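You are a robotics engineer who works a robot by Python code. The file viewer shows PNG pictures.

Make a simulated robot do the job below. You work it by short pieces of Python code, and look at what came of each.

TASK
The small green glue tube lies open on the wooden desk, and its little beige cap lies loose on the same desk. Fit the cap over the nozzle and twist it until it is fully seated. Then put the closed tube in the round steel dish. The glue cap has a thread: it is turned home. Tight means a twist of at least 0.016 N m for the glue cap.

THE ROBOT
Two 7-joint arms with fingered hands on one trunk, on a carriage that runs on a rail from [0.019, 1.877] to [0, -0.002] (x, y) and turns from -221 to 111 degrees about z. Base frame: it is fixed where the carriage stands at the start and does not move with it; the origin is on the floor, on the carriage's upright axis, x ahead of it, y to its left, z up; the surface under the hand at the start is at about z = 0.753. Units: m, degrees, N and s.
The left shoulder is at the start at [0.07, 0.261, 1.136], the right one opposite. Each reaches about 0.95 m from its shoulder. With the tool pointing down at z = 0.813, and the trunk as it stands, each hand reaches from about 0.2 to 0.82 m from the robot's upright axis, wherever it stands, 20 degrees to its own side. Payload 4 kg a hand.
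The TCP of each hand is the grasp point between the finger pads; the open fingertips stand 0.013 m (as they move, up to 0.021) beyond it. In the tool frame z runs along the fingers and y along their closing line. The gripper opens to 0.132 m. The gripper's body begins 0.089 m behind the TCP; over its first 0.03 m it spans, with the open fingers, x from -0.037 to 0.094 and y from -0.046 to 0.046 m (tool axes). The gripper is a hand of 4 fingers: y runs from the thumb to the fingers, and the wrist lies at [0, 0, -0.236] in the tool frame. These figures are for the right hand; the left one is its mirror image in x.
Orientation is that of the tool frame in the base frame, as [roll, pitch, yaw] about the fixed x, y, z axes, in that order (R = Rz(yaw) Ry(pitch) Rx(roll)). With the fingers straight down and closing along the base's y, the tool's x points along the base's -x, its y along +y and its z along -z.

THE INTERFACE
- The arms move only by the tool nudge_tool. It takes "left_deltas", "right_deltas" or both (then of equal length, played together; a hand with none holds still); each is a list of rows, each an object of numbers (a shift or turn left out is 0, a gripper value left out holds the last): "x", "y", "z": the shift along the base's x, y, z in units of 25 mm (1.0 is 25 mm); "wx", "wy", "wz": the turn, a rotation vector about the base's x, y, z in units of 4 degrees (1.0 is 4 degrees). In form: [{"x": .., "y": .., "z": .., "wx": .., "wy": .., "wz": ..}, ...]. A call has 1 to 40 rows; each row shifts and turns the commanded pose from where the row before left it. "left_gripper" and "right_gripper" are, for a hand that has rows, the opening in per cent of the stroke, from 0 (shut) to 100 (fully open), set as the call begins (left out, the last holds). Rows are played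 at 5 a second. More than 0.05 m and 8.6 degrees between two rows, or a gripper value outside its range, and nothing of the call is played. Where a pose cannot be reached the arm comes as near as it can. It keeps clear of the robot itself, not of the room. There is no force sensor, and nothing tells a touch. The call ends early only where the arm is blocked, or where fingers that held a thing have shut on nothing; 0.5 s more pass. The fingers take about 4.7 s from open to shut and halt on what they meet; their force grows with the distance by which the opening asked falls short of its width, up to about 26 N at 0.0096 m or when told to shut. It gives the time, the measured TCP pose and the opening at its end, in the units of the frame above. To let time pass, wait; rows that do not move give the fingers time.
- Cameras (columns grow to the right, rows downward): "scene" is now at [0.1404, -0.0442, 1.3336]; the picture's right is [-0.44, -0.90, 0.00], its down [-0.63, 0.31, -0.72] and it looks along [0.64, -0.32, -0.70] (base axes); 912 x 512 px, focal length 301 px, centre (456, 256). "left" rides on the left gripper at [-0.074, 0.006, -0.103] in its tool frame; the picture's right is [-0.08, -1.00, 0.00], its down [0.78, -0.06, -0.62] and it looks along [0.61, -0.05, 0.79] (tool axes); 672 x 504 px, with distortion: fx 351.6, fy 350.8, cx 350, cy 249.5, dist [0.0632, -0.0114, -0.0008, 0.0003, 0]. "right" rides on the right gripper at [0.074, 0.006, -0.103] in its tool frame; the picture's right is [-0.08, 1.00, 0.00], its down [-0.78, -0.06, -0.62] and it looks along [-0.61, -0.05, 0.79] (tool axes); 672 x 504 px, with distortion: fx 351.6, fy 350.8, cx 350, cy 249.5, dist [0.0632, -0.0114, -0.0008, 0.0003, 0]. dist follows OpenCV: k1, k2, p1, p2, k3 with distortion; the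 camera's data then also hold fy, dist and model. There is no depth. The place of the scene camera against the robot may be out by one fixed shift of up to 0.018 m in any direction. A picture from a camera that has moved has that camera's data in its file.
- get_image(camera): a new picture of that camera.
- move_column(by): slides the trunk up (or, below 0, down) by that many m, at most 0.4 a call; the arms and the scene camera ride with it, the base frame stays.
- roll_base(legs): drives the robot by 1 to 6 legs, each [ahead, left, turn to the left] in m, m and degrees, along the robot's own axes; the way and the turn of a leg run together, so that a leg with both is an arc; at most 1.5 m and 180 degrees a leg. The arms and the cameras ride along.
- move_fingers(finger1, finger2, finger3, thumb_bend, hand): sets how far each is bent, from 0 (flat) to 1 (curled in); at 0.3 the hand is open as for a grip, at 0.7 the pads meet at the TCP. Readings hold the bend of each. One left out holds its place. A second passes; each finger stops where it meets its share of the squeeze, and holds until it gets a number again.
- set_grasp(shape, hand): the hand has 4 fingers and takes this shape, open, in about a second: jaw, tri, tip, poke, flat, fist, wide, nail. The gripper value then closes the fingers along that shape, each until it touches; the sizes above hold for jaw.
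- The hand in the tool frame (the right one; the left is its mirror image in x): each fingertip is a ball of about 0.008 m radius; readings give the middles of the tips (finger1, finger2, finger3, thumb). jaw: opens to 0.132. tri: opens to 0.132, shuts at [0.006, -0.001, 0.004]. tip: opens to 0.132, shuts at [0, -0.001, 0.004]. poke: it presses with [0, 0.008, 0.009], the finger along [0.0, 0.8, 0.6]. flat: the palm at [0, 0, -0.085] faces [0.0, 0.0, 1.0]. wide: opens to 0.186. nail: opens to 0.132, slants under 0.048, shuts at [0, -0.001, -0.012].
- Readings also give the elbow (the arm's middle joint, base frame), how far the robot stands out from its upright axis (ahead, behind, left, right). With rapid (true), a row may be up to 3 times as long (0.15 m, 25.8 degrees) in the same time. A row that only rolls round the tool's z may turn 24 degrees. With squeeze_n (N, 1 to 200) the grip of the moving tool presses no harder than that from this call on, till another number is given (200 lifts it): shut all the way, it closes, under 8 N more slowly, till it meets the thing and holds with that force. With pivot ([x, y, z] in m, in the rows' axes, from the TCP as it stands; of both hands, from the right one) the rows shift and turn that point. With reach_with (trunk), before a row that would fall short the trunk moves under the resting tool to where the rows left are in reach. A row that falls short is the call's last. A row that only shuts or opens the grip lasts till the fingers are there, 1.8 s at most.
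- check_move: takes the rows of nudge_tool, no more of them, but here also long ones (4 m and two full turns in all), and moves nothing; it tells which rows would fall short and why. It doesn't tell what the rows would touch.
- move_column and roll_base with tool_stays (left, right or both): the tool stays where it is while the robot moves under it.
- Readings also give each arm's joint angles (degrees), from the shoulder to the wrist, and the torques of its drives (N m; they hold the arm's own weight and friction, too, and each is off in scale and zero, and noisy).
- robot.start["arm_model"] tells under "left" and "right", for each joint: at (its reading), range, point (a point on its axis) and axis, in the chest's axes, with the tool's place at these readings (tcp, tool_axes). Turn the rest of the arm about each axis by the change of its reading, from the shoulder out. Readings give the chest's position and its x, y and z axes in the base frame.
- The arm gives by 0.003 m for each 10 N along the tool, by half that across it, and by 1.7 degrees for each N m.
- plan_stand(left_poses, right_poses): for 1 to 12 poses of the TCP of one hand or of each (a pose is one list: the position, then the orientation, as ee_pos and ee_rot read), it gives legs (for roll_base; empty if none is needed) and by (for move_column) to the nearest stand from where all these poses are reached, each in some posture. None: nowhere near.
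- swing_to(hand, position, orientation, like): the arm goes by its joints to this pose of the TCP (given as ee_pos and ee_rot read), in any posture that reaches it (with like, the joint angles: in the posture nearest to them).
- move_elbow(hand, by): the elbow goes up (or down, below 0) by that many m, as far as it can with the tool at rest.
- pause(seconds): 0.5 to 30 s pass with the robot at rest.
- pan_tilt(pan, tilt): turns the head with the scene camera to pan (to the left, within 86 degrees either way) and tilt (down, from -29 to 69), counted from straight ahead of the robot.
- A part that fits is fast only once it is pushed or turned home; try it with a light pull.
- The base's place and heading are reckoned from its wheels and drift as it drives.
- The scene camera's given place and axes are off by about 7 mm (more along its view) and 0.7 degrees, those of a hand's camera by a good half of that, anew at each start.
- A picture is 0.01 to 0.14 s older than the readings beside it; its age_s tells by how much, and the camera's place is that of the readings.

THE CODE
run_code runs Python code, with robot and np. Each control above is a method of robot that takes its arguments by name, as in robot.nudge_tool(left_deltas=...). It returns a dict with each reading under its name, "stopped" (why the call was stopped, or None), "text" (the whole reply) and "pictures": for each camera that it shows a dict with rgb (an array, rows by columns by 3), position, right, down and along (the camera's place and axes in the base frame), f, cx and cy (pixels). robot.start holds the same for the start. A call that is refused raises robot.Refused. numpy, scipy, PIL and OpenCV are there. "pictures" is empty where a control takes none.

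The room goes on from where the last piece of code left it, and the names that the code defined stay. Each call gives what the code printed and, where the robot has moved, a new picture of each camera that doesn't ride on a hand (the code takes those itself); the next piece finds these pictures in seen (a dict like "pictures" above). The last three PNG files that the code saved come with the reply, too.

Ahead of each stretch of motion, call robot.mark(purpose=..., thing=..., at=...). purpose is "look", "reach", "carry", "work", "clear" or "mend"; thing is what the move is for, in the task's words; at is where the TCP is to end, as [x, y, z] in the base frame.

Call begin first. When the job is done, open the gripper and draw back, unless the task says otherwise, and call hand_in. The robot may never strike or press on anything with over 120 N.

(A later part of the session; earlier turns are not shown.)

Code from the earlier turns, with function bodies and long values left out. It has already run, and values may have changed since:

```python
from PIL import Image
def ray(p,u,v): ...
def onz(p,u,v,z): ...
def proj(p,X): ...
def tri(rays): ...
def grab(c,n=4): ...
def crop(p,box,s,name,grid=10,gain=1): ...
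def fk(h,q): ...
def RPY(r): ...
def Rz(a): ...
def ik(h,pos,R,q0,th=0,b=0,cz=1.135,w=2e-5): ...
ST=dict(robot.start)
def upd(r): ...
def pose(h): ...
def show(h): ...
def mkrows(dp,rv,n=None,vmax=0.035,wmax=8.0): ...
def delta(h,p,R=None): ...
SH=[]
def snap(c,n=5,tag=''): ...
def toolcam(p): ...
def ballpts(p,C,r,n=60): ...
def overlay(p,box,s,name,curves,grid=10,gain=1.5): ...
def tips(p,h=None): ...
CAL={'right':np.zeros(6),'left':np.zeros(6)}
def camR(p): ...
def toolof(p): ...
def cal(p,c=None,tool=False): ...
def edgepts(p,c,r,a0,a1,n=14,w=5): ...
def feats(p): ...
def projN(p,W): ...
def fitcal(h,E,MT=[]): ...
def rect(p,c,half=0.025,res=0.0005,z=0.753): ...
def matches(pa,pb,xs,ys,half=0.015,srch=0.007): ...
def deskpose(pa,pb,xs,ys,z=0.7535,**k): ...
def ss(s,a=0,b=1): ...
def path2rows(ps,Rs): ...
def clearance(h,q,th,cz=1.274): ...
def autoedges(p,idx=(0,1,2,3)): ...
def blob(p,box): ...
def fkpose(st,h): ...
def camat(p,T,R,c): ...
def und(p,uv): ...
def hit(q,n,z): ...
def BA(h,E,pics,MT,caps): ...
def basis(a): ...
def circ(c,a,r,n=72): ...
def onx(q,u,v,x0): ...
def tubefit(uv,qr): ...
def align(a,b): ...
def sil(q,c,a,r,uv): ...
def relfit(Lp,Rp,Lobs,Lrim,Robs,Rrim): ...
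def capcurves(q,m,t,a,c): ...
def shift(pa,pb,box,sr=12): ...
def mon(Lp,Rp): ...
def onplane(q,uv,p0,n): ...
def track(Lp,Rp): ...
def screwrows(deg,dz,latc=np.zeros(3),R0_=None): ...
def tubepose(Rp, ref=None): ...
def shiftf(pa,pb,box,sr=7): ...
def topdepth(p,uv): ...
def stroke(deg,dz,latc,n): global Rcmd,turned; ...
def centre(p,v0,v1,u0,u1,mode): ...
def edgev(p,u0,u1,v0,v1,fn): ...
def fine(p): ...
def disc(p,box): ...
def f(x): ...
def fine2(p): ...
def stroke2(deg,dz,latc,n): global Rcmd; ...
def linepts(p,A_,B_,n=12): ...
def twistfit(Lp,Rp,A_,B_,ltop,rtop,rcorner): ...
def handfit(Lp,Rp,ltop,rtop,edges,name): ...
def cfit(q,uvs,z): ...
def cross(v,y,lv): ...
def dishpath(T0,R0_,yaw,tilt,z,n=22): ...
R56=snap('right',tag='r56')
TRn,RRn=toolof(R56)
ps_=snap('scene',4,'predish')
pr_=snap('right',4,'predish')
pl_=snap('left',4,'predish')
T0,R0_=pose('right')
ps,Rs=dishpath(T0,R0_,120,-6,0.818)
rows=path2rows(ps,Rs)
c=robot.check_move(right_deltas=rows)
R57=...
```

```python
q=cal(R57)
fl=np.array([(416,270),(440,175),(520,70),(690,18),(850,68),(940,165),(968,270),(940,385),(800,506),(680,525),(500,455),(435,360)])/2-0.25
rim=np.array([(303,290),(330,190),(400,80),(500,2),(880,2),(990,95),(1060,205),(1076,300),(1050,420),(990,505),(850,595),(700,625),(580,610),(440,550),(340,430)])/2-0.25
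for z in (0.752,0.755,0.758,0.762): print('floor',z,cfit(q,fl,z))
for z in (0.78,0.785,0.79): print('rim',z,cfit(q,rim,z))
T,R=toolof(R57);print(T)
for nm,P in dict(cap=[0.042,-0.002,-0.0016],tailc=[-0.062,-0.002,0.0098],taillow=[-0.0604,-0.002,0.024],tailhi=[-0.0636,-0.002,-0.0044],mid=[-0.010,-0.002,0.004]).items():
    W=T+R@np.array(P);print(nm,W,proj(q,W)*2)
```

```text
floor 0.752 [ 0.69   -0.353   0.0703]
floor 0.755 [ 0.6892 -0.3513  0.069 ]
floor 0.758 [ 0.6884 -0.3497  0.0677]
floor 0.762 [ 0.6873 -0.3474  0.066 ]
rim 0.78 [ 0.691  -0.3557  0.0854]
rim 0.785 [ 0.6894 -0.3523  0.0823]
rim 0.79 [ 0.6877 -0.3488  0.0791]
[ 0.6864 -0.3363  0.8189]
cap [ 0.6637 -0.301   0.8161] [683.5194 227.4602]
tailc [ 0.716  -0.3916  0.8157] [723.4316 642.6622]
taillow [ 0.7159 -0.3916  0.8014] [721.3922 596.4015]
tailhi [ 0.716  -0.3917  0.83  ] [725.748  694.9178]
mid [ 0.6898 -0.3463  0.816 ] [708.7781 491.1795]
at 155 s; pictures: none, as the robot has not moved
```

```python
S58=snap('scene',6,'overdish')
im=crop(S58,(440,245,525,310),12,None,grid=10)
from PIL import ImageDraw
d=ImageDraw.Draw(im)
for (cx,cy,r,z,col) in [(0.6894,-0.3523,0.0823,0.785,'red'),(0.6892,-0.3513,0.069,0.755,'lime')]:
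    for a in np.linspace(0,2*np.pi,40):
        u,v=proj(S58,[cx+r*np.cos(a),cy+r*np.sin(a),z]);x=(u-440+.5)*12;y=(v-245+.5)*12;d.ellipse([x-2,y-2,x+2,y+2],fill=col)
im.save('a.png')
print([(i,p['cam'],p['tag']) for i,p in enumerate(SH)])
p0=robot.start['pictures']['scene'];u,v=proj(p0,[0.689,-0.35,0.77]);print(u,v)
b=(int(u)-42,int(v)-32,int(u)+43,int(v)+33);im=crop(p0,b,12,None);d=ImageDraw.Draw(im)
for (cx,cy,r,z,col) in [(0.6894,-0.3523,0.0823,0.785,'red'),(0.6892,-0.3513,0.069,0.755,'lime')]:
    for a in np.linspace(0,2*np.pi,40):
        u,v=proj(p0,[cx+r*np.cos(a),cy+r*np.sin(a),z]);x=(u-b[0]+.5)*12;y=(v-b[1]+.5)*12;d.ellipse([x-2,y-2,x+2,y+2],fill=col)
im.save('b.png')
```

```text
[(0, 'right', 'r1'), (1, 'left', 'l1'), (2, 'right', 'r2'), (3, 'right', 'r3'), (4, 'right', 'r4'), (5, 'right', 'r5'), (6, 'right', 'r6'), (7, 'right', 'r7'), (8, 'right', 'r8'), (9, 'right', 'r9'), (10, 'right', 'r10'), (11, 'right', 'r11'), (12, 'right', 'r12'), (13, 'right', 'r13'), (14, 'left', 'l2'), (15, 'left', 'l3'), (16, 'right', 'r14'), (17, 'left', 'l4'), (18, 'right', 'r15'), (19, 'left', 'l5'), (20, 'left', 'l6'), (21, 'right', 'r16'), (22, 'left', 'l7'), (23, 'left', 'l8'), (24, 'left', 'l9'), (25, 'left', 'l10'), (26, 'right', 'r17'), (27, 'left', 'l11'), (28, 'right', 'r18'), (29, 'left', 'l12'), (30, 'right', 'r19'), (31, 'left', 'l13'), (32, 'right', 'r20'), (33, 'left', 'l14'), (34, 'right', 'r21'), (35, 'left', 'l15'), (36, 'right', 'r22'), (37, 'left', 'l16'), (38, 'right', 'r23'), (39, 'left', 'l17'), (40, 'right', 'r24'), (41, 'left', 'l18'), (42, 'right', 'r25'), (43, 'left', 'l19'), (44, 'right', 'r26'), (45, 'left', 'l20'), (46, 'right', 'r27'), (47, 'left', 'l21'), (48, 'right', 'r28'), (49, 'left', 'l22'), (50, 'right', 'r29'), (51, 'left', 'l23'), (52, 'right',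 'r30'), (53, 'left', 'l31'), (54, 'right', 'r31'), (55, 'left', 'l32'), (56, 'right', 'r32'), (57, 'left', 'l33'), (58, 'right', 'r33'), (59, 'left', 'l34'), (60, 'right', 'r34'), (61, 'left', 'l35'), (62, 'right', 'r35'), (63, 'left', 'l36'), (64, 'right', 'r36'), (65, 'left', 'l37'), (66, 'right', 'r37'), (67, 'left', 'l38'), (68, 'right', 'r38'), (69, 'left', 'l39'), (70, 'right', 'r39'), (71, 'left', 'l40'), (72, 'right', 'r40'), (73, 'left', 'l41'), (74, 'right', 'r41'), (75, 'left', 'l42'), (76, 'right', 'r42'), (77, 'left', 'l43'), (78, 'right', 'r43'), (79, 'left', 'l44'), (80, 'left', 'l45'), (81, 'right', 'r45'), (82, 'left', 'l46'), (83, 'right', 'r46'), (84, 'left', 'l47'), (85, 'right', 'r47'), (86, 'left', 'l48'), (87, 'right', 'r48'), (88, 'left', 'l49'), (89, 'right', 'r49'), (90, 'left', 'l50'), (91, 'right', 'r50'), (92, 'left', 'l51'), (93, 'right', 'r51'), (94, 'left', 'l52'), (95, 'right', 'r52'), (96, 'left', 'l53'), (97, 'right', 'r53'), (98, 'left', 'l54'), (99, 'right', 'r54'), (100, 'left', 'l55'), (101, 'right', 'r55'), (102, 'right', 'r55'), (103, 'right', 'r56'), (104, 'scene', 'predish'), (105, 'right', 'predish'), (106, 'left', 'predish'), (107, 'right', 'overdish'), (108, 'scene', 'overdish')]
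467.8807479318764 243.86812302869478
at 155 s; pictures: a.png, b.png
```

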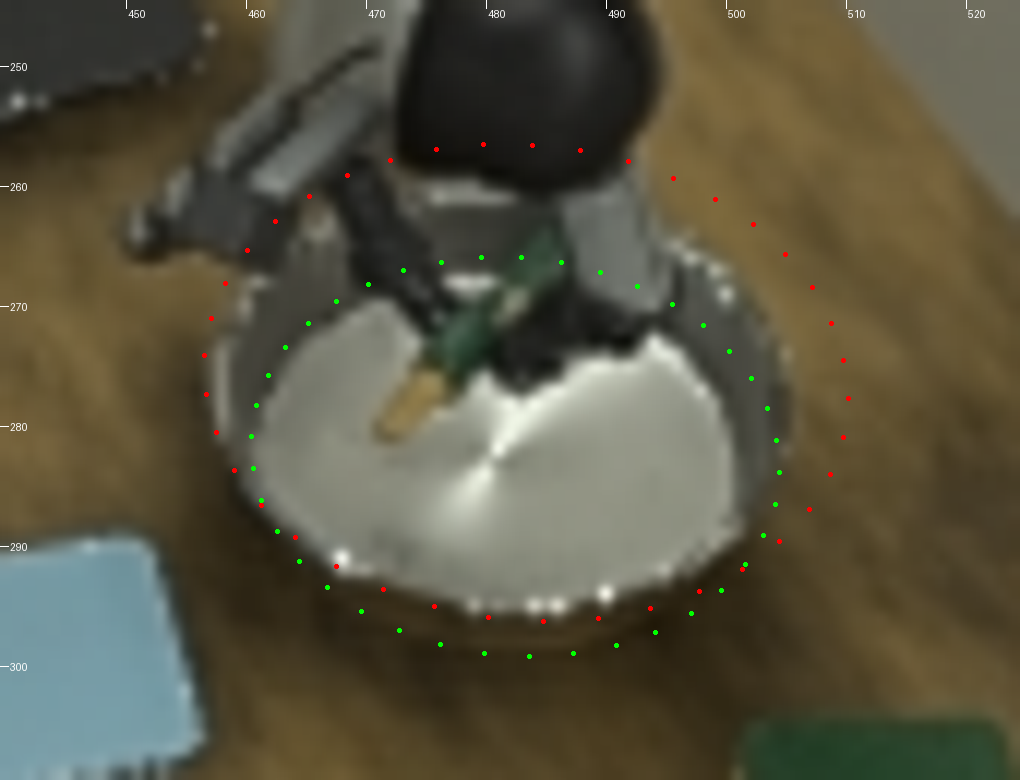

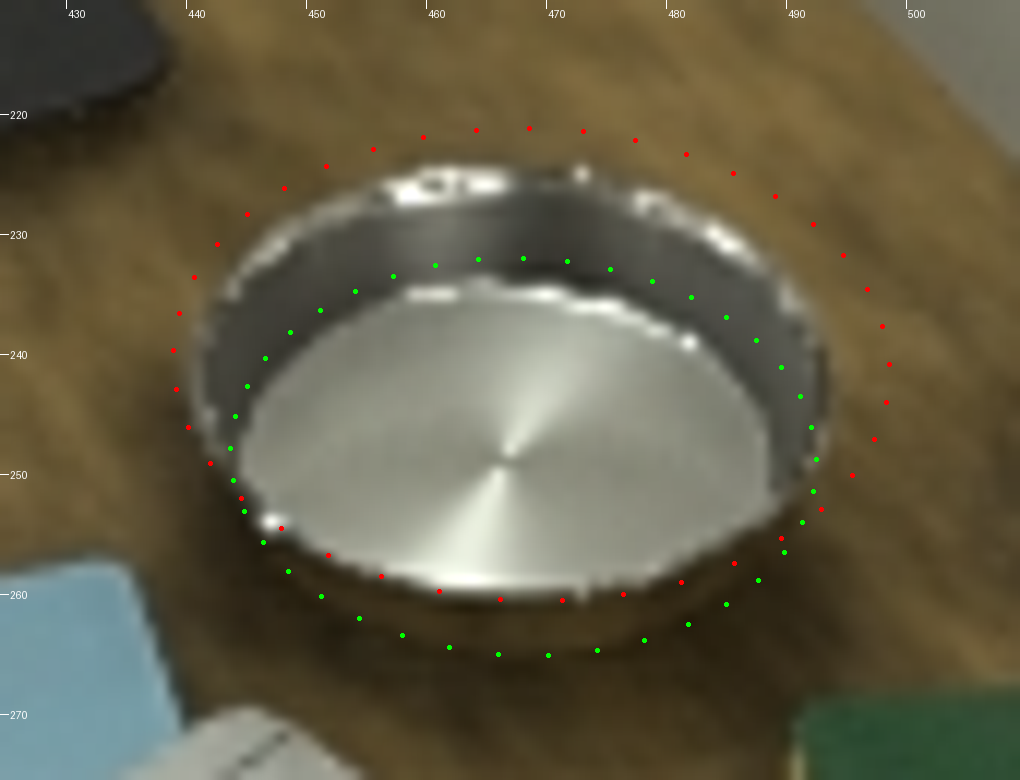

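```python
print(CAL)
for nm,qq in (('cal',cal(R57)),('raw',R57)):
    print(nm,qq['position'])
    for uv in [(0,562),(285,625),(520,680),(965,785)]:
        print(' edge',onz(qq,uv[0]/2,uv[1]/2,0.7535))
    for z in (0.755,0.77): print(' floor',z,cfit(qq,fl,z))
for uv in [(1237,762),(1150,650),(1030,497),(950,400)]:
    print('scene edge',onz(ps_,uv[0]/2,uv[1]/2,0.7535))
# which stored pictures show the dish
for i,p in enumerate(SH):
    if p['cam']=='scene':continue
    X=np.array([0.689,-0.347,0.77]);d_=(X-p['position']);
    if d_@p['along']>0.55*np.linalg.norm(d_):
        u,v=proj(p,X)
        if 0<u<672 and 0<v<504: print(i,p['tag'],round(u),round(v),np.round(p['position'],3))
print(S58['position'],p0['position'])
```

```text
{'right': array([-0.0003, -0.0038, -0.0025, -0.0046, -0.0033,  0.0011]), 'left': array([ 0.0006,  0.0028,  0.0017, -0.0062,  0.0005, -0.0001])}
cal [ 0.6464 -0.2619  0.9159]
 edge [ 0.5189 -0.5269  0.7535]
 edge [ 0.6028 -0.5289  0.7535]
 edge [ 0.6929 -0.5321  0.7535]
 edge [ 0.9319 -0.5342  0.7535]
 floor 0.755 [ 0.6892 -0.3513  0.069 ]
 floor 0.77 [ 0.6852 -0.343   0.0625]
raw [ 0.6497 -0.26    0.9133]
 edge [ 0.5229 -0.5218  0.7535]
 edge [ 0.606  -0.523   0.7535]
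 edge [ 0.6946 -0.5252  0.7535]
 edge [ 0.9268 -0.5249  0.7535]
 floor 0.755 [ 0.6907 -0.3477  0.0677]
 floor 0.77 [ 0.6868 -0.3394  0.0613]
scene edge [ 0.2815 -0.5152  0.7535]
scene edge [ 0.449  -0.5196  0.7535]
scene edge [ 0.7854 -0.5264  0.7535]
scene edge [ 1.1151 -0.5253  0.7535]
0 r1 200 43 [ 0.578 -0.17   1.303]
14 l2 357 392 [0.634 0.234 1.104]
15 l3 354 398 [0.63  0.245 1.102]
27 l11 276 186 [ 0.577 -0.128  1.12 ]
29 l12 271 194 [ 0.575 -0.126  1.104]
31 l13 267 197 [ 0.577 -0.125  1.094]
33 l14 267 198 [ 0.575 -0.124  1.096]
35 l15 269 198 [ 0.575 -0.126  1.095]
37 l16 268 199 [ 0.575 -0.126  1.092]
39 l17 503 226 [ 0.683 -0.12   1.092]
45 l20 462 212 [ 0.663 -0.109  1.093]
47 l21 204 183 [ 0.562 -0.159  1.094]
49 l22 204 185 [ 0.561 -0.158  1.093]
51 l23 461 212 [ 0.665 -0.11   1.093]
67 l38 456 225 [ 0.663 -0.113  1.096]
69 l39 457 218 [ 0.667 -0.11   1.094]
71 l40 539 130 [ 0.7   -0.143  1.094]
77 l43 552 113 [ 0.701 -0.145  1.095]
79 l44 552 115 [ 0.704 -0.146  1.094]
80 l45 552 115 [ 0.704 -0.146  1.093]
82 l46 579 19 [ 0.71  -0.178  1.092]
86 l48 554 114 [ 0.701 -0.145  1.091]
88 l49 554 113 [ 0.701 -0.146  1.091]
90 l50 577 57 [ 0.708 -0.165  1.09 ]
107 overdish 344 185 [ 0.65  -0.26   0.913]
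[ 0.1433 -0.0351  1.4726] [ 0.1404 -0.0442  1.3336]
at 155 s; pictures: none, as the robot has not moved
```

```python
ims=[]
for i in (0,14,27,39,47,71,82,90):
    p=SH[i];qq=cal(p);u,v=proj(qq,[0.689,-0.347,0.77]);u=int(np.clip(u,100,572));v=int(np.clip(v,100,404))
    b=(u-100,v-100,u+100,v+100);im=crop(p,b,2,None,grid=50);d=ImageDraw.Draw(im);d.text((180,380),str(i),fill='yellow');ims.append(im)
M=Image.new('RGB',(1600,800))
for k,im in enumerate(ims):M.paste(im,(400*(k%4),400*(k//4)))
M.save('a.png')
```

```text
at 155 s; pictures: a.png
```

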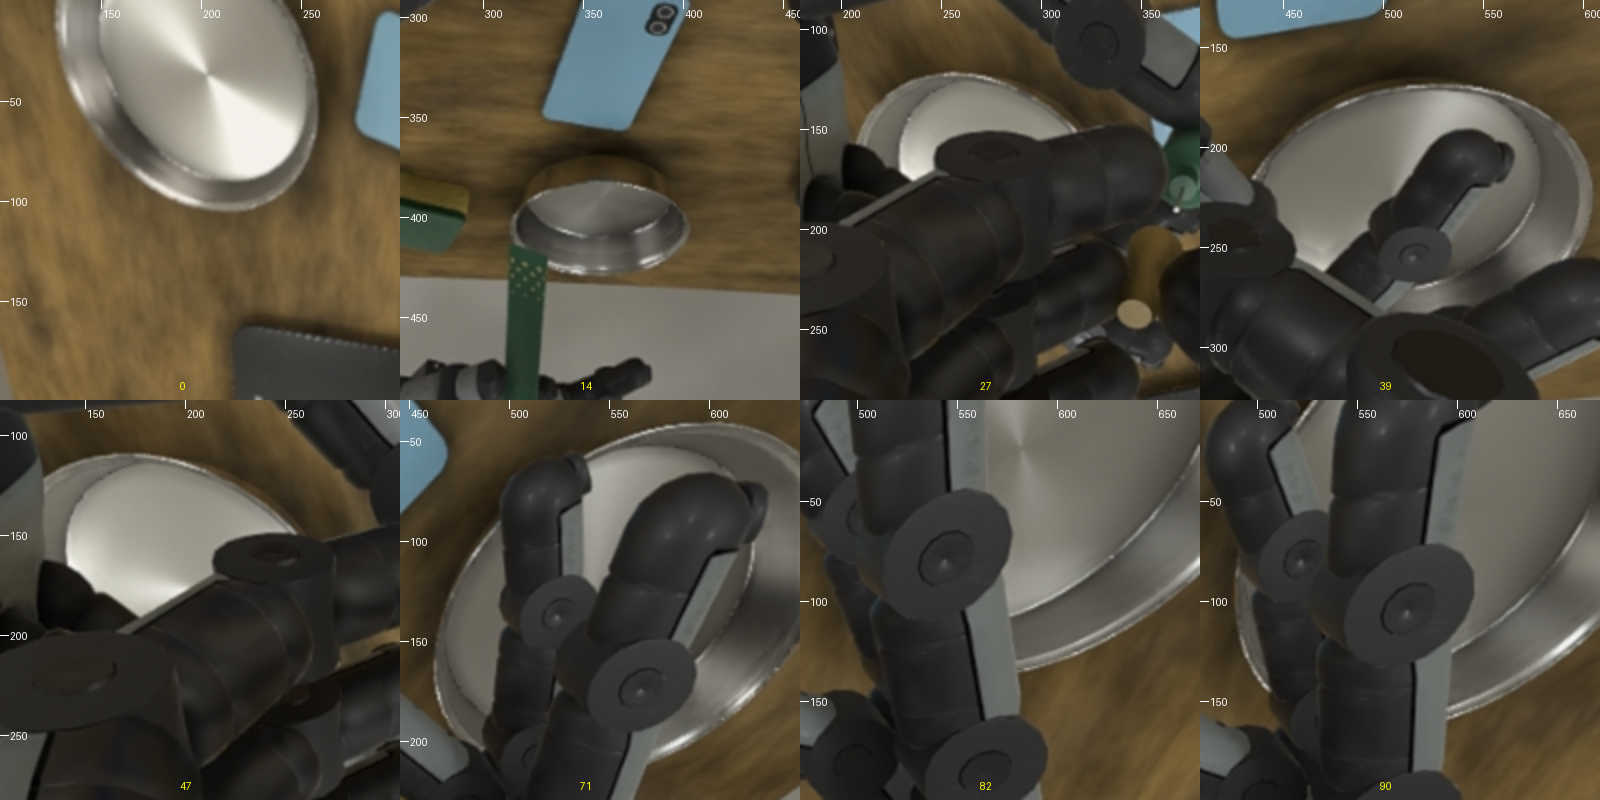

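```python
def tri2(obs):
    A=np.zeros((3,3));b=np.zeros(3)
    for q_,uv in obs:
        o,d=ray(q_,*uv);d=d/np.linalg.norm(d);M=np.eye(3)-np.outer(d,d);A+=M;b+=M@o
    X=np.linalg.solve(A,b);return X,[np.round(proj(q_,X)-uv,1) for q_,uv in obs]
cR=proj(cal(R57),[0.6892,-0.3513,0.755]);print(cR)
obs=[(cal(SH[0]),(203.5,36.5)),(cal(SH[14]),(355,391)),(cal(SH[82]),(582,26)),(cal(R57),cR),(p0,(466.5,249)),(S58,(480.5,282.5))]
print(tri2(obs));print(tri2(obs[:4]))
for q_,uv in obs: print(onz(q_,*uv,0.755),onz(q_,*uv,0.765))
crop(SH[14],(300,355,415,440),10,'a.png',gain=1.3);crop(SH[0],(115,0,275,115),8,'b.png');
```

```text
[346.702  171.2553]
(array([ 0.6828, -0.3441,  0.7651]), [array([ 0.4, -1.1]), array([ 1.5, -1.8]), array([-5.7,  1.5]), array([-5.5, -5.5]), array([ 0.5, -1.9]), array([ 0.9, -0.8])])
(array([ 0.6833, -0.3439,  0.7693]), [array([-0.5, -0.1]), array([1.8, 0.5]), array([-2.9,  1.5]), array([-4.6, -0.6])])
[ 0.6861 -0.3479  0.755 ] [ 0.6842 -0.3448  0.765 ]
[ 0.6821 -0.3676  0.755 ] [ 0.6806 -0.3503  0.765 ]
[ 0.6832 -0.3532  0.755 ] [ 0.6839 -0.3479  0.765 ]
[ 0.6892 -0.3513  0.755 ] [ 0.6865 -0.3457  0.765 ]
[ 0.6862 -0.3446  0.755 ] [ 0.6767 -0.3394  0.765 ]
[ 0.6884 -0.3444  0.755 ] [ 0.6808 -0.3401  0.765 ]
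at 155 s; pictures: a.png, b.png
```

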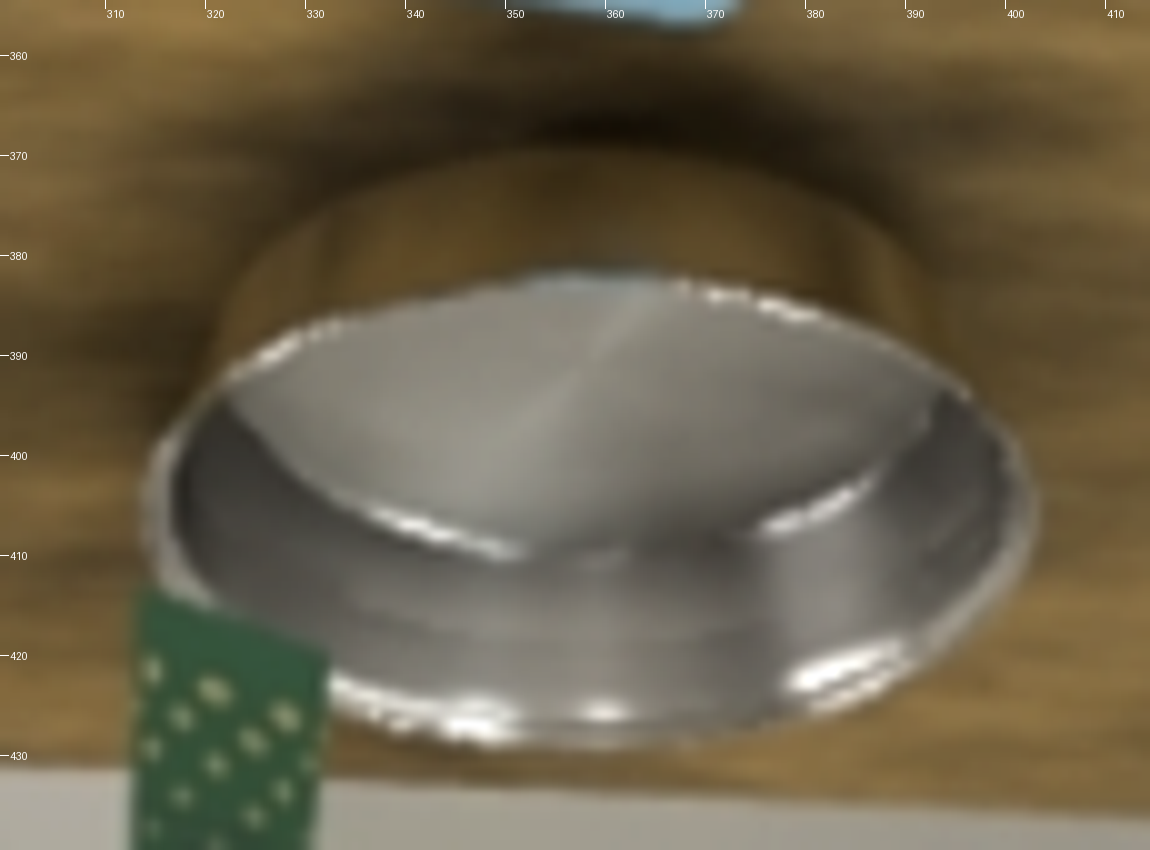

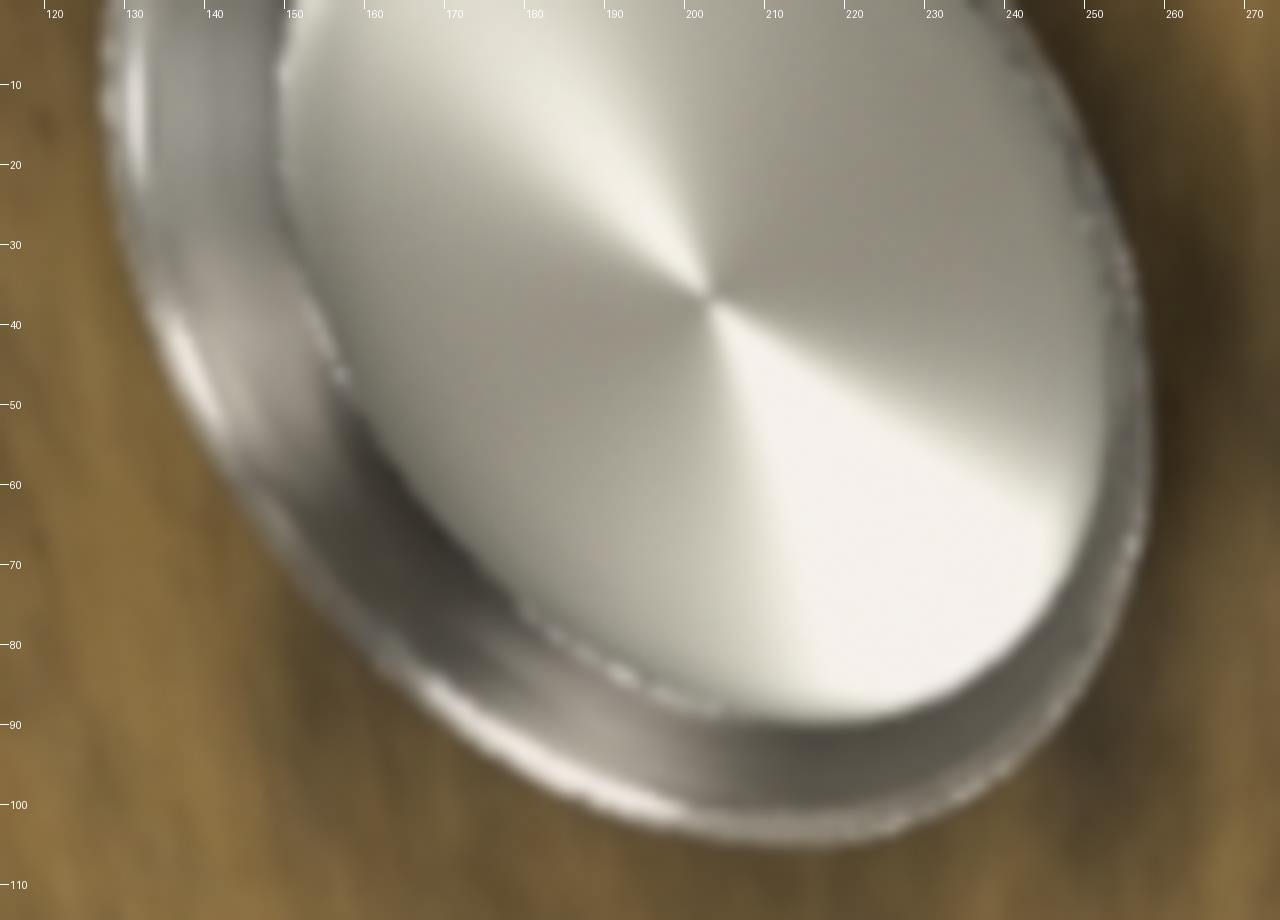

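```python
f0=[(150,2),(149.5,20),(156,46),(166,63),(180,77),(200,87),(217,90.5),(234,85.5),(246,75),(252.5,55)]
r0=[(127,10),(131,34),(141,57),(157,79),(178,97),(200,104),(215,105.5),(240,98),(254,80),(259,55),(256,32),(249,14),(241,0)]
f14=[(323,395),(330,402),(340,407),(351,409.5),(362,410),(377,407),(386,402),(393,395)]
r14=[(313.5,405),(320,393),(335,385.5),(357,381.3),(378,384.5),(395,392.5),(403.3,406),(398,417),(383,426),(360,429.5),(340,427)]
b14=[(357,369),(340,372),(328,379),(375,372),(388,379),(321,388),(394,388)]
for z in (0.755,0.76,0.765,0.77):
    print('floor',z,cfit(cal(SH[0]),f0,z),cfit(cal(SH[14]),f14,z),cfit(cal(R57),fl,z))
for z in (0.785,0.79,0.795,0.80):
    print('rim',z,cfit(cal(SH[0]),r0,z),cfit(cal(SH[14]),r14,z),cfit(cal(R57),rim,z))
for z in (0.7535,0.76,0.765): print('base',z,cfit(cal(SH[14]),b14,z), onz(cal(SH[14]),357,433.5,z))
```

```text
floor 0.755 [ 0.6871 -0.3493  0.0647] [ 0.6879 -0.3689  0.0648] [ 0.6892 -0.3513  0.069 ]
floor 0.76 [ 0.6862 -0.3477  0.0641] [ 0.6871 -0.3602  0.0639] [ 0.6878 -0.3485  0.0668]
floor 0.765 [ 0.6852 -0.3461  0.0635] [ 0.6862 -0.3515  0.063 ] [ 0.6865 -0.3458  0.0647]
floor 0.77 [ 0.6842 -0.3445  0.063 ] [ 0.6854 -0.3428  0.062 ] [ 0.6852 -0.343   0.0625]
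rim 0.785 [ 0.6871 -0.3481  0.0772] [ 0.6876 -0.3677  0.0792] [ 0.6894 -0.3523  0.0823]
rim 0.79 [ 0.6861 -0.3464  0.0765] [ 0.6867 -0.3582  0.0779] [ 0.6877 -0.3488  0.0791]
rim 0.795 [ 0.6851 -0.3447  0.0758] [ 0.6858 -0.3487  0.0767] [ 0.6861 -0.3454  0.076 ]
rim 0.8 [ 0.684 -0.343  0.075] [ 0.6849 -0.3392  0.0754] [ 0.6845 -0.3419  0.0728]
base 0.7535 [ 0.6869 -0.3681  0.0659] [ 0.6997 -0.5325  0.7535]
base 0.76 [ 0.6859 -0.3569  0.0647] [ 0.6984 -0.5182  0.76  ]
base 0.765 [ 0.6851 -0.3482  0.0637] [ 0.6974 -0.5073  0.765 ]
at 155 s; pictures: none, as the robot has not moved
```

```python
robot.mark(purpose='carry',thing='closed glue tube',at=[0.683,-0.335,0.785])
upd(robot.move_fingers(finger1=0.55,finger3=0.55,hand='right'));print(ST['right_bend'],ST['right_fingertips'],ST['right_opening'])
ft=np.array(ST['right_fingertips'])
R58=snap('right',3,'tucked');Image.fromarray(R58['rgb']).resize((1344,1008),Image.BICUBIC).save('a.png')
a=R57['rgb'][110:190,340:360].astype(float);b=R58['rgb'][110:190,340:360].astype(float);dv=np.abs(a-b).mean();print('cap diff',dv)
if max(ft[0,1],ft[2,1])<0.05 and 0.021<ft[1,1]-ft[3,1]<0.027 and dv<20:
    ay=Rz(120)[:,1]
    upd(robot.nudge_tool(right_deltas=mkrows([-0.004,0.002,-0.0325],ay*2.5,n=6)));show('right')
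    R59=snap('right',4,'indish');Image.fromarray(R59['rgb']).resize((1344,1008),Image.BICUBIC).save('r.png')
```

```text
[0.29, 0.69, 0.38, 0.68] [[0.023, 0.0729, 0.0083], [-0.0001, 0.0098, 0.0045], [-0.0229, 0.0584, 0.0104], [0.0002, -0.0138, 0.0022]] 0.0739
cap diff 7.353958333333333
at 156 s; pictures: scene, a.png
```

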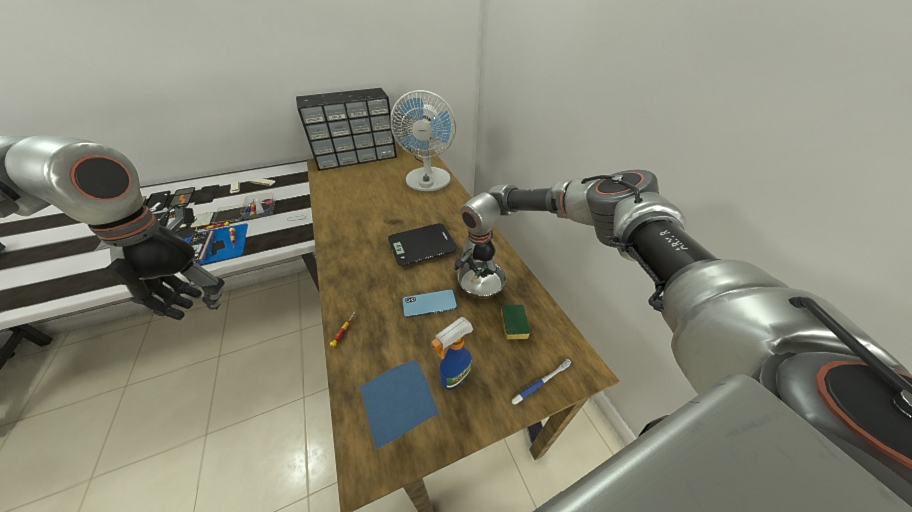

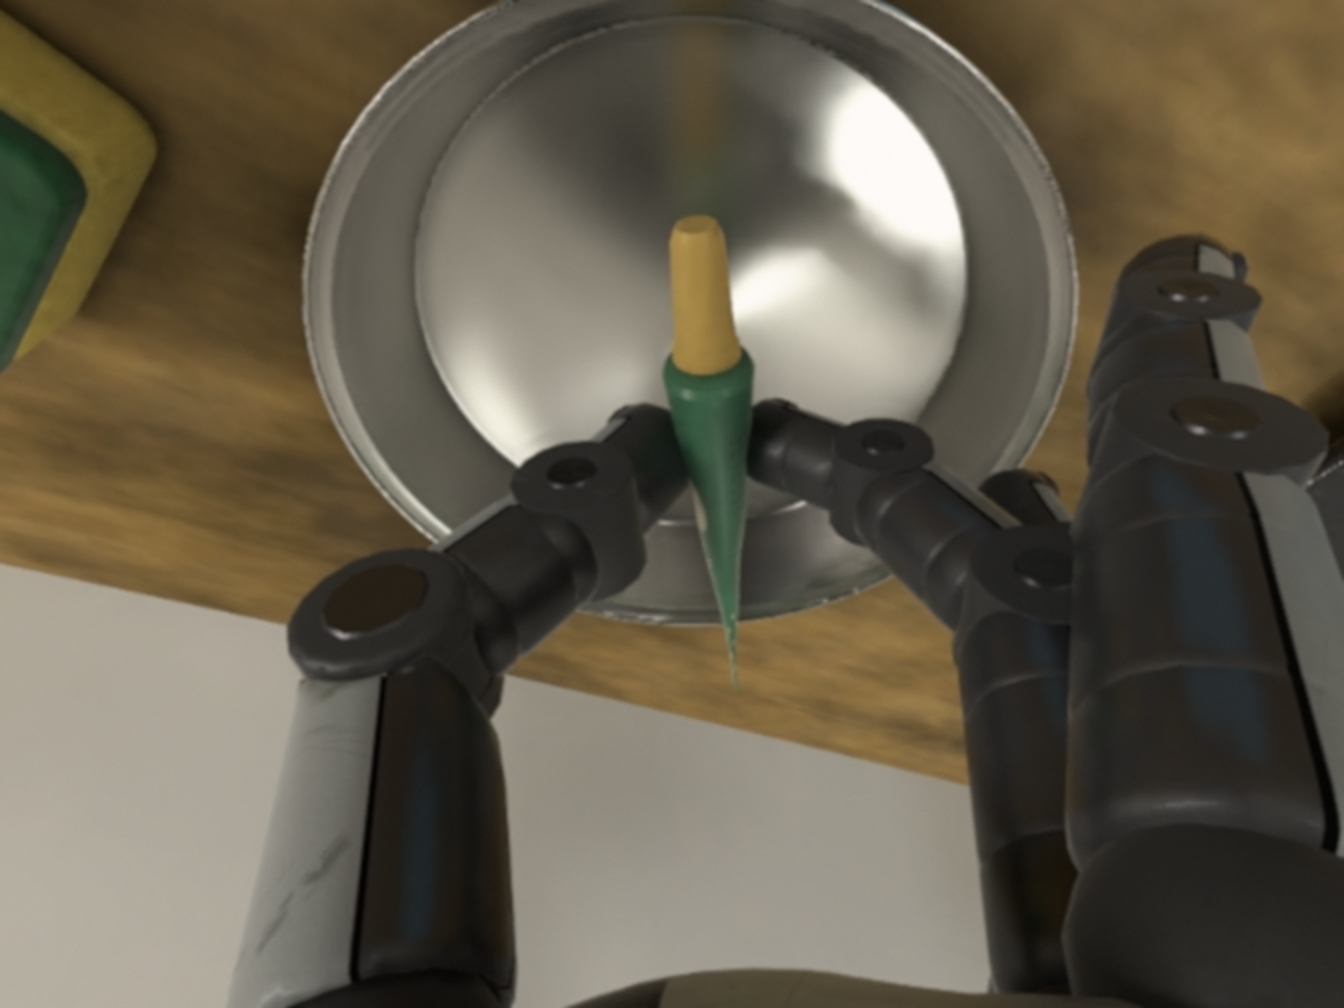

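```python
R58=snap('right',3,'tucked');print(ST['t'],ST['right_bend'],ST['right_fingertips'],ST['right_opening']);show('right')
Image.fromarray(R58['rgb']).resize((1344,1008),Image.BICUBIC).save('a.png')
seenb=set()
for p in SH:
    s=p['st']
    if 'right_bend' in s:
        k=(s.get('right_shape'),s['right_bend'][1],s['right_bend'][3])
        if k not in seenb: seenb.add(k);print(k,s['right_fingertips'][1],s['right_fingertips'][3])
```

```text
156.0 [0.29, 0.69, 0.38, 0.68] [[0.023, 0.0729, 0.0083], [-0.0001, 0.0098, 0.0045], [-0.0229, 0.0584, 0.0104], [0.0002, -0.0138, 0.0022]] 0.0739
right t 156.0 pos [0.6871, -0.3372, 0.8176] rot [-179.9, 6.0, 120.0] open 0.0739 q [79.3, 36.9, -111.4, 52.2, -86.0, 61.9, 171.0] elbow [0.4041, -0.4397, 1.204] chest [-0.0002, 0.0012, 1.2739]
('jaw', 0.3, 0.3) [0.0004, 0.0742, 0.0049] [0.0006, -0.0756, 0.0041]
('jaw', 0.57, 0.56) [0.0003, 0.0301, 0.0049] [0.0003, -0.0314, 0.0026]
('jaw', 0.61, 0.61) [0.0004, 0.022, 0.0048] [0.0, -0.0241, 0.0023]
('jaw', 0.66, 0.64) [-0.0005, 0.0147, 0.0047] [0.0, -0.0191, 0.0035]
('jaw', 0.7, 0.68) [-0.0002, 0.0082, 0.0055] [0.0002, -0.013, 0.0038]
('tip', 0.62, 0.62) [0.0008, 0.0214, 0.0058] [-0.0001, -0.0231, 0.0038]
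('tip', 0.66, 0.65) [-0.0002, 0.015, 0.0053] [-0.0005, -0.0175, 0.0035]
('tip', 0.66, 0.66) [-0.0002, 0.0144, 0.005] [-0.0004, -0.016, 0.0031]
('tip', 0.62, 0.61) [0.0002, 0.0209, 0.0052] [0.0004, -0.0227, 0.0032]
('tip', 0.68, 0.64) [-0.0002, 0.0131, 0.004] [0.0, -0.0174, 0.0022]
('tip', 0.67, 0.65) [0.0, 0.0131, 0.0047] [0.0004, -0.0169, 0.0029]
('tip', 0.71, 0.68) [-0.0002, 0.007, 0.0025] [-0.0002, -0.0103, 0.0025]
('tip', 0.6, 0.6) [0.0002, 0.025, 0.0051] [-0.0001, -0.0258, 0.004]
('tip', 0.69, 0.67) [0.0001, 0.0103, 0.0049] [0.0009, -0.0132, 0.0032]
('tip', 0.69, 0.68) [0.0001, 0.0103, 0.0049] [0.0009, -0.0132, 0.0032]
('tip', 0.68, 0.68) [-0.0006, 0.0106, 0.005] [0.0009, -0.0132, 0.0032]
('tip', 0.7, 0.67) [0.0004, 0.0087, 0.0034] [0.0002, -0.0139, 0.0041]
('fingers', 0.69, 0.68) [-0.0001, 0.0098, 0.0045] [0.0002, -0.0138, 0.0022]
at 156 s; pictures: a.png
```

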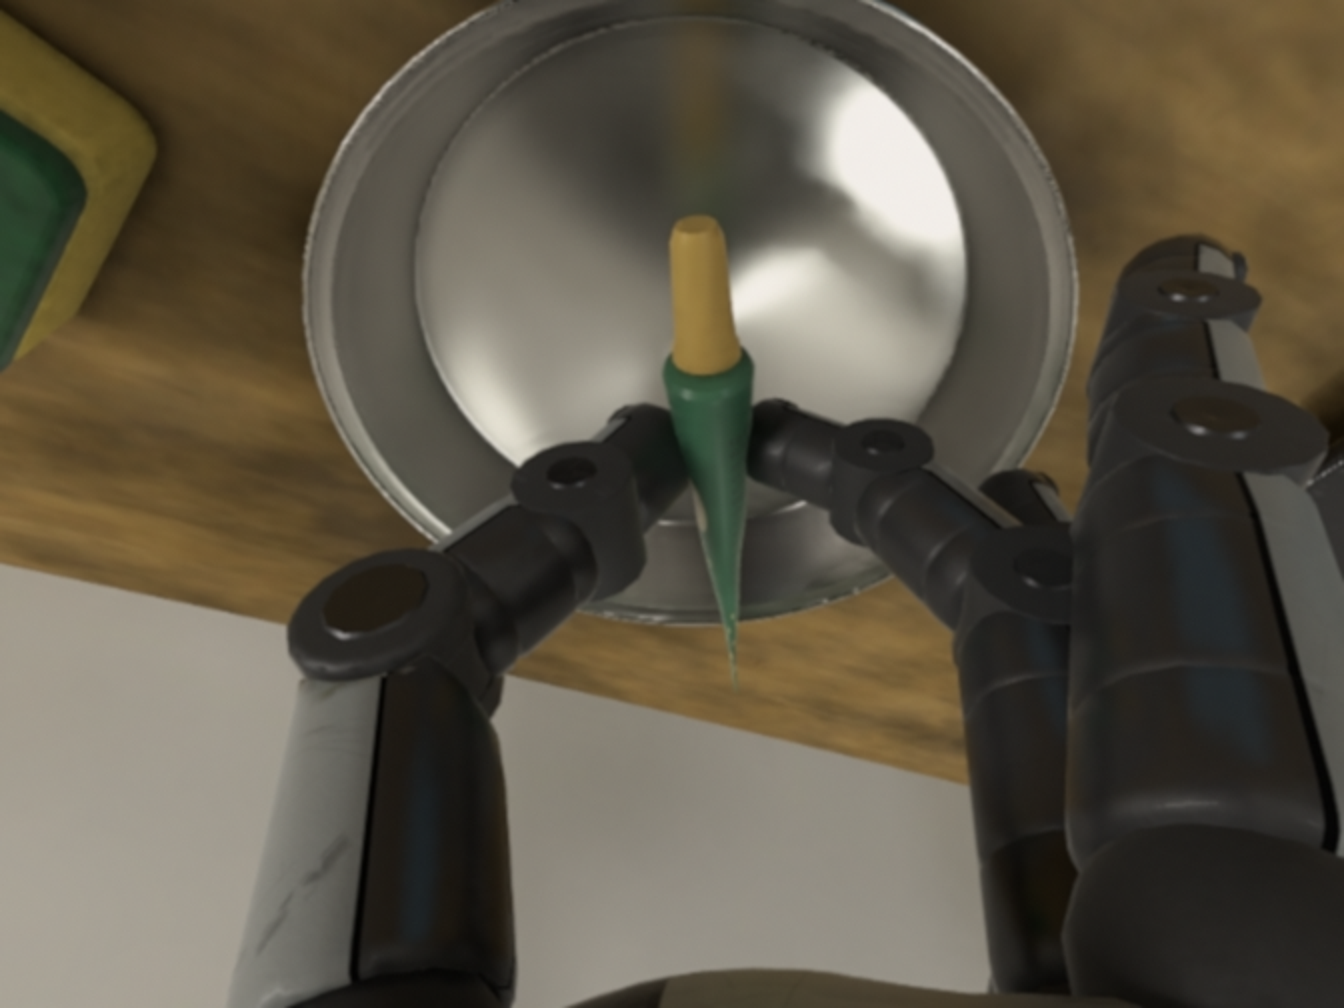

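```python
r=upd(robot.move_fingers(finger1=0.62,finger3=0.62,hand='right'));print(r['text'][:300]);print(ST['t'],ST['right_bend'],ST['right_fingertips'],ST['right_opening'])
R58=snap('right',3,'tucked');print(ST['t'],ST['right_bend'],ST['right_fingertips']);Image.fromarray(R58['rgb']).resize((1344,1008),Image.BICUBIC).save('a.png')
```

```text
t: 157.0
left_ee_pos: [0.5897, 0.2535, 1.0805]
left_ee_rot: [179.8, -0.6, 156.6]
left_opening: 0.0259
left_shape: jaw
left_bend: [0.62, 0.62, 0.62, 0.62]
left_fingertips: [[-0.0229, 0.0211, 0.0052], [-0.0005, 0.021, 0.0047], [0.0232, 0.021, 0.0045], [-0.0004, -0.0231, 0.0038]]
left_joint angles: [94
157.0 [0.37, 0.69, 0.49, 0.68] [[0.0232, 0.0584, 0.0126], [-0.0001, 0.0098, 0.0045], [-0.0237, 0.0406, 0.0108], [0.0002, -0.0138, 0.0022]] 0.0608
157.0 [0.37, 0.69, 0.49, 0.68] [[0.0232, 0.0584, 0.0126], [-0.0001, 0.0098, 0.0045], [-0.0237, 0.0406, 0.0108], [0.0002, -0.0138, 0.0022]]
at 157 s; pictures: scene, a.png
```

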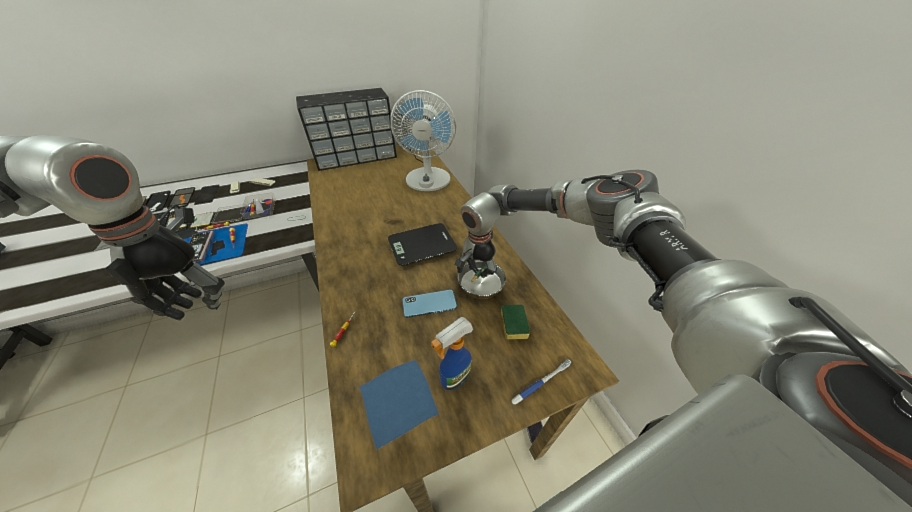

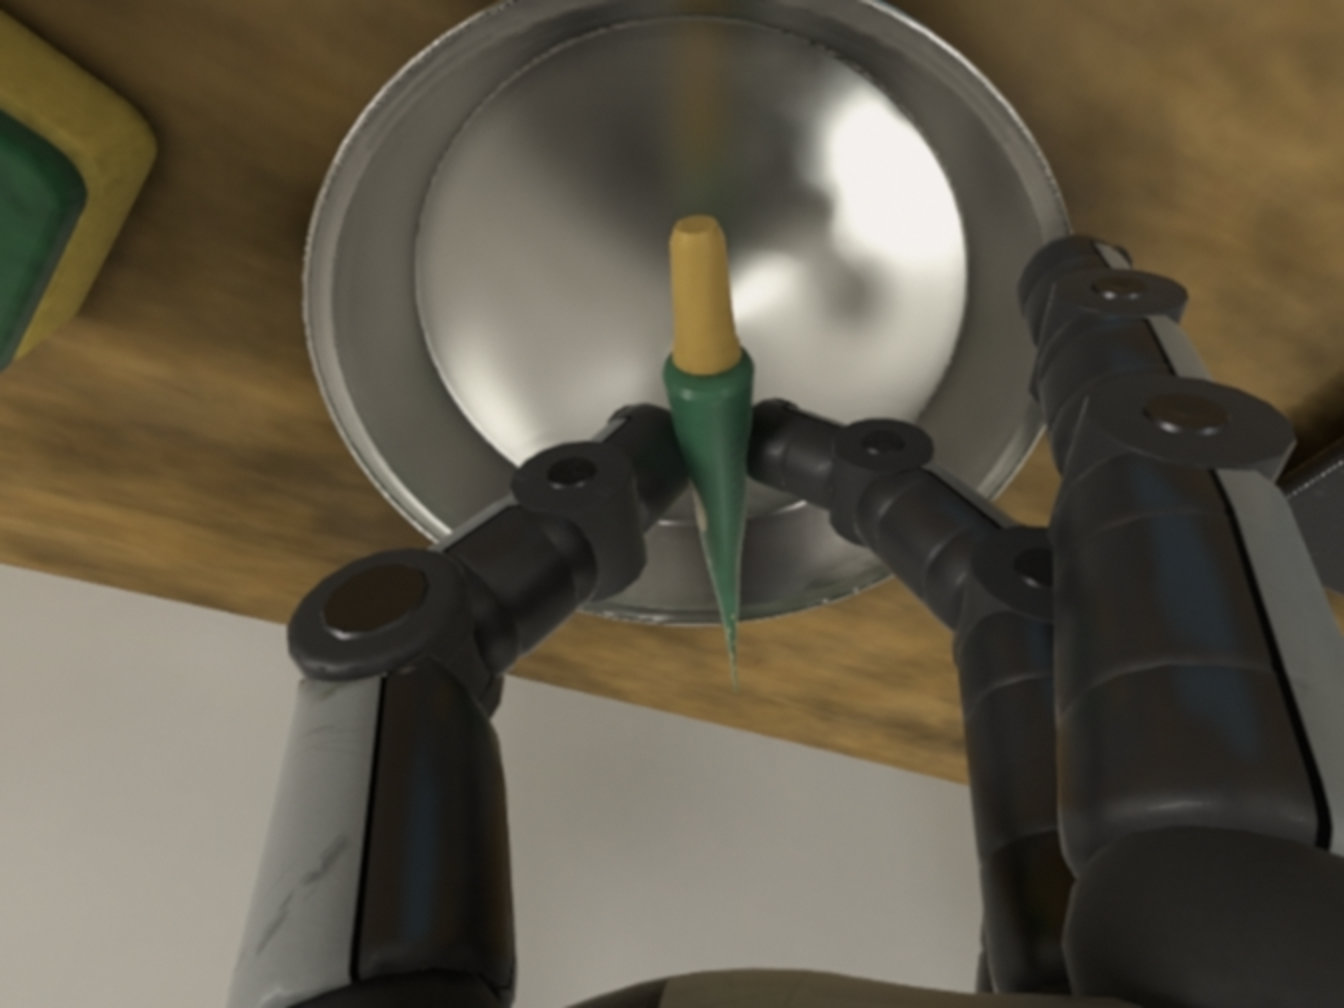

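```python
upd(robot.pause(seconds=1.5));print(ST['t'],ST['right_bend'],ST['right_fingertips'])
ft=np.array(ST['right_fingertips'])
if max(ft[0,1],ft[2,1])<0.046 and 0.021<ft[1,1]-ft[3,1]<0.027:
    ay=Rz(120)[:,1]
    upd(robot.nudge_tool(right_deltas=mkrows([-0.004,0.002,-0.029],[0,0,0],n=6)));show('right');print(ST['right_bend'],ST['right_fingertips'])
    R59=snap('right',4,'indish');Image.fromarray(R59['rgb']).resize((1344,1008),Image.BICUBIC).save('r.png')
```

```text
158.5 [0.39, 0.69, 0.51, 0.68] [[0.0229, 0.0553, 0.0117], [-0.0001, 0.0098, 0.0045], [-0.0237, 0.037, 0.0102], [0.0002, -0.0138, 0.0022]]
at 159 s; pictures: scene
```

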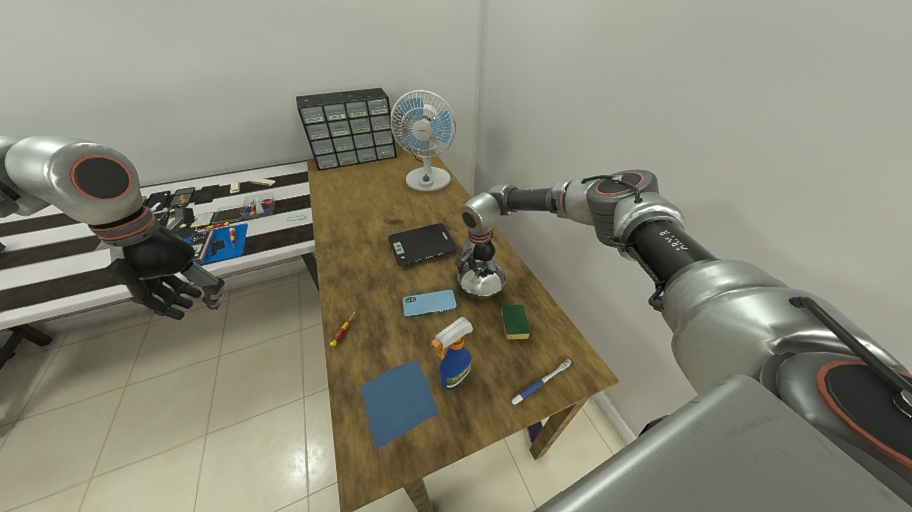

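```python
for k in range(2):
    upd(robot.move_fingers(finger1=0.62,finger3=0.62,hand='right'));print(ST['t'],ST['right_bend'],ST['right_fingertips'])
    if ST['right_bend'][0]>0.56: break
ft=np.array(ST['right_fingertips'])
T,R=pose('right');low=min((R@f)[2] for f in ft)-0.008;print('lowest fingertip rel TCP',low)
if max(ft[0,1],ft[2,1])<0.042 and 0.021<ft[1,1]-ft[3,1]<0.027:
    zt=max(0.7875,0.770-low)
    upd(robot.nudge_tool(right_deltas=mkrows([-0.004,0.002,zt-0.818],[0,0,0],n=6)));show('right');print(ST['right_bend'],ST['right_fingertips'])
R59=snap('right',4,'indish');Image.fromarray(R59['rgb']).resize((1344,1008),Image.BICUBIC).save('r.png')
```

```text
159.4 [0.44, 0.68, 0.56, 0.68] [[0.023, 0.0469, 0.0142], [0.0002, 0.011, 0.0063], [-0.0231, 0.0292, 0.0089], [0.0001, -0.0121, 0.0022]]
160.3 [0.46, 0.67, 0.6, 0.68] [[0.0235, 0.0444, 0.0124], [0.0001, 0.0126, 0.0062], [-0.0224, 0.0232, 0.0071], [-0.0015, -0.0111, 0.0028]]
lowest fingertip rel TCP -0.0228655396735297
at 160 s; pictures: scene, r.png
```

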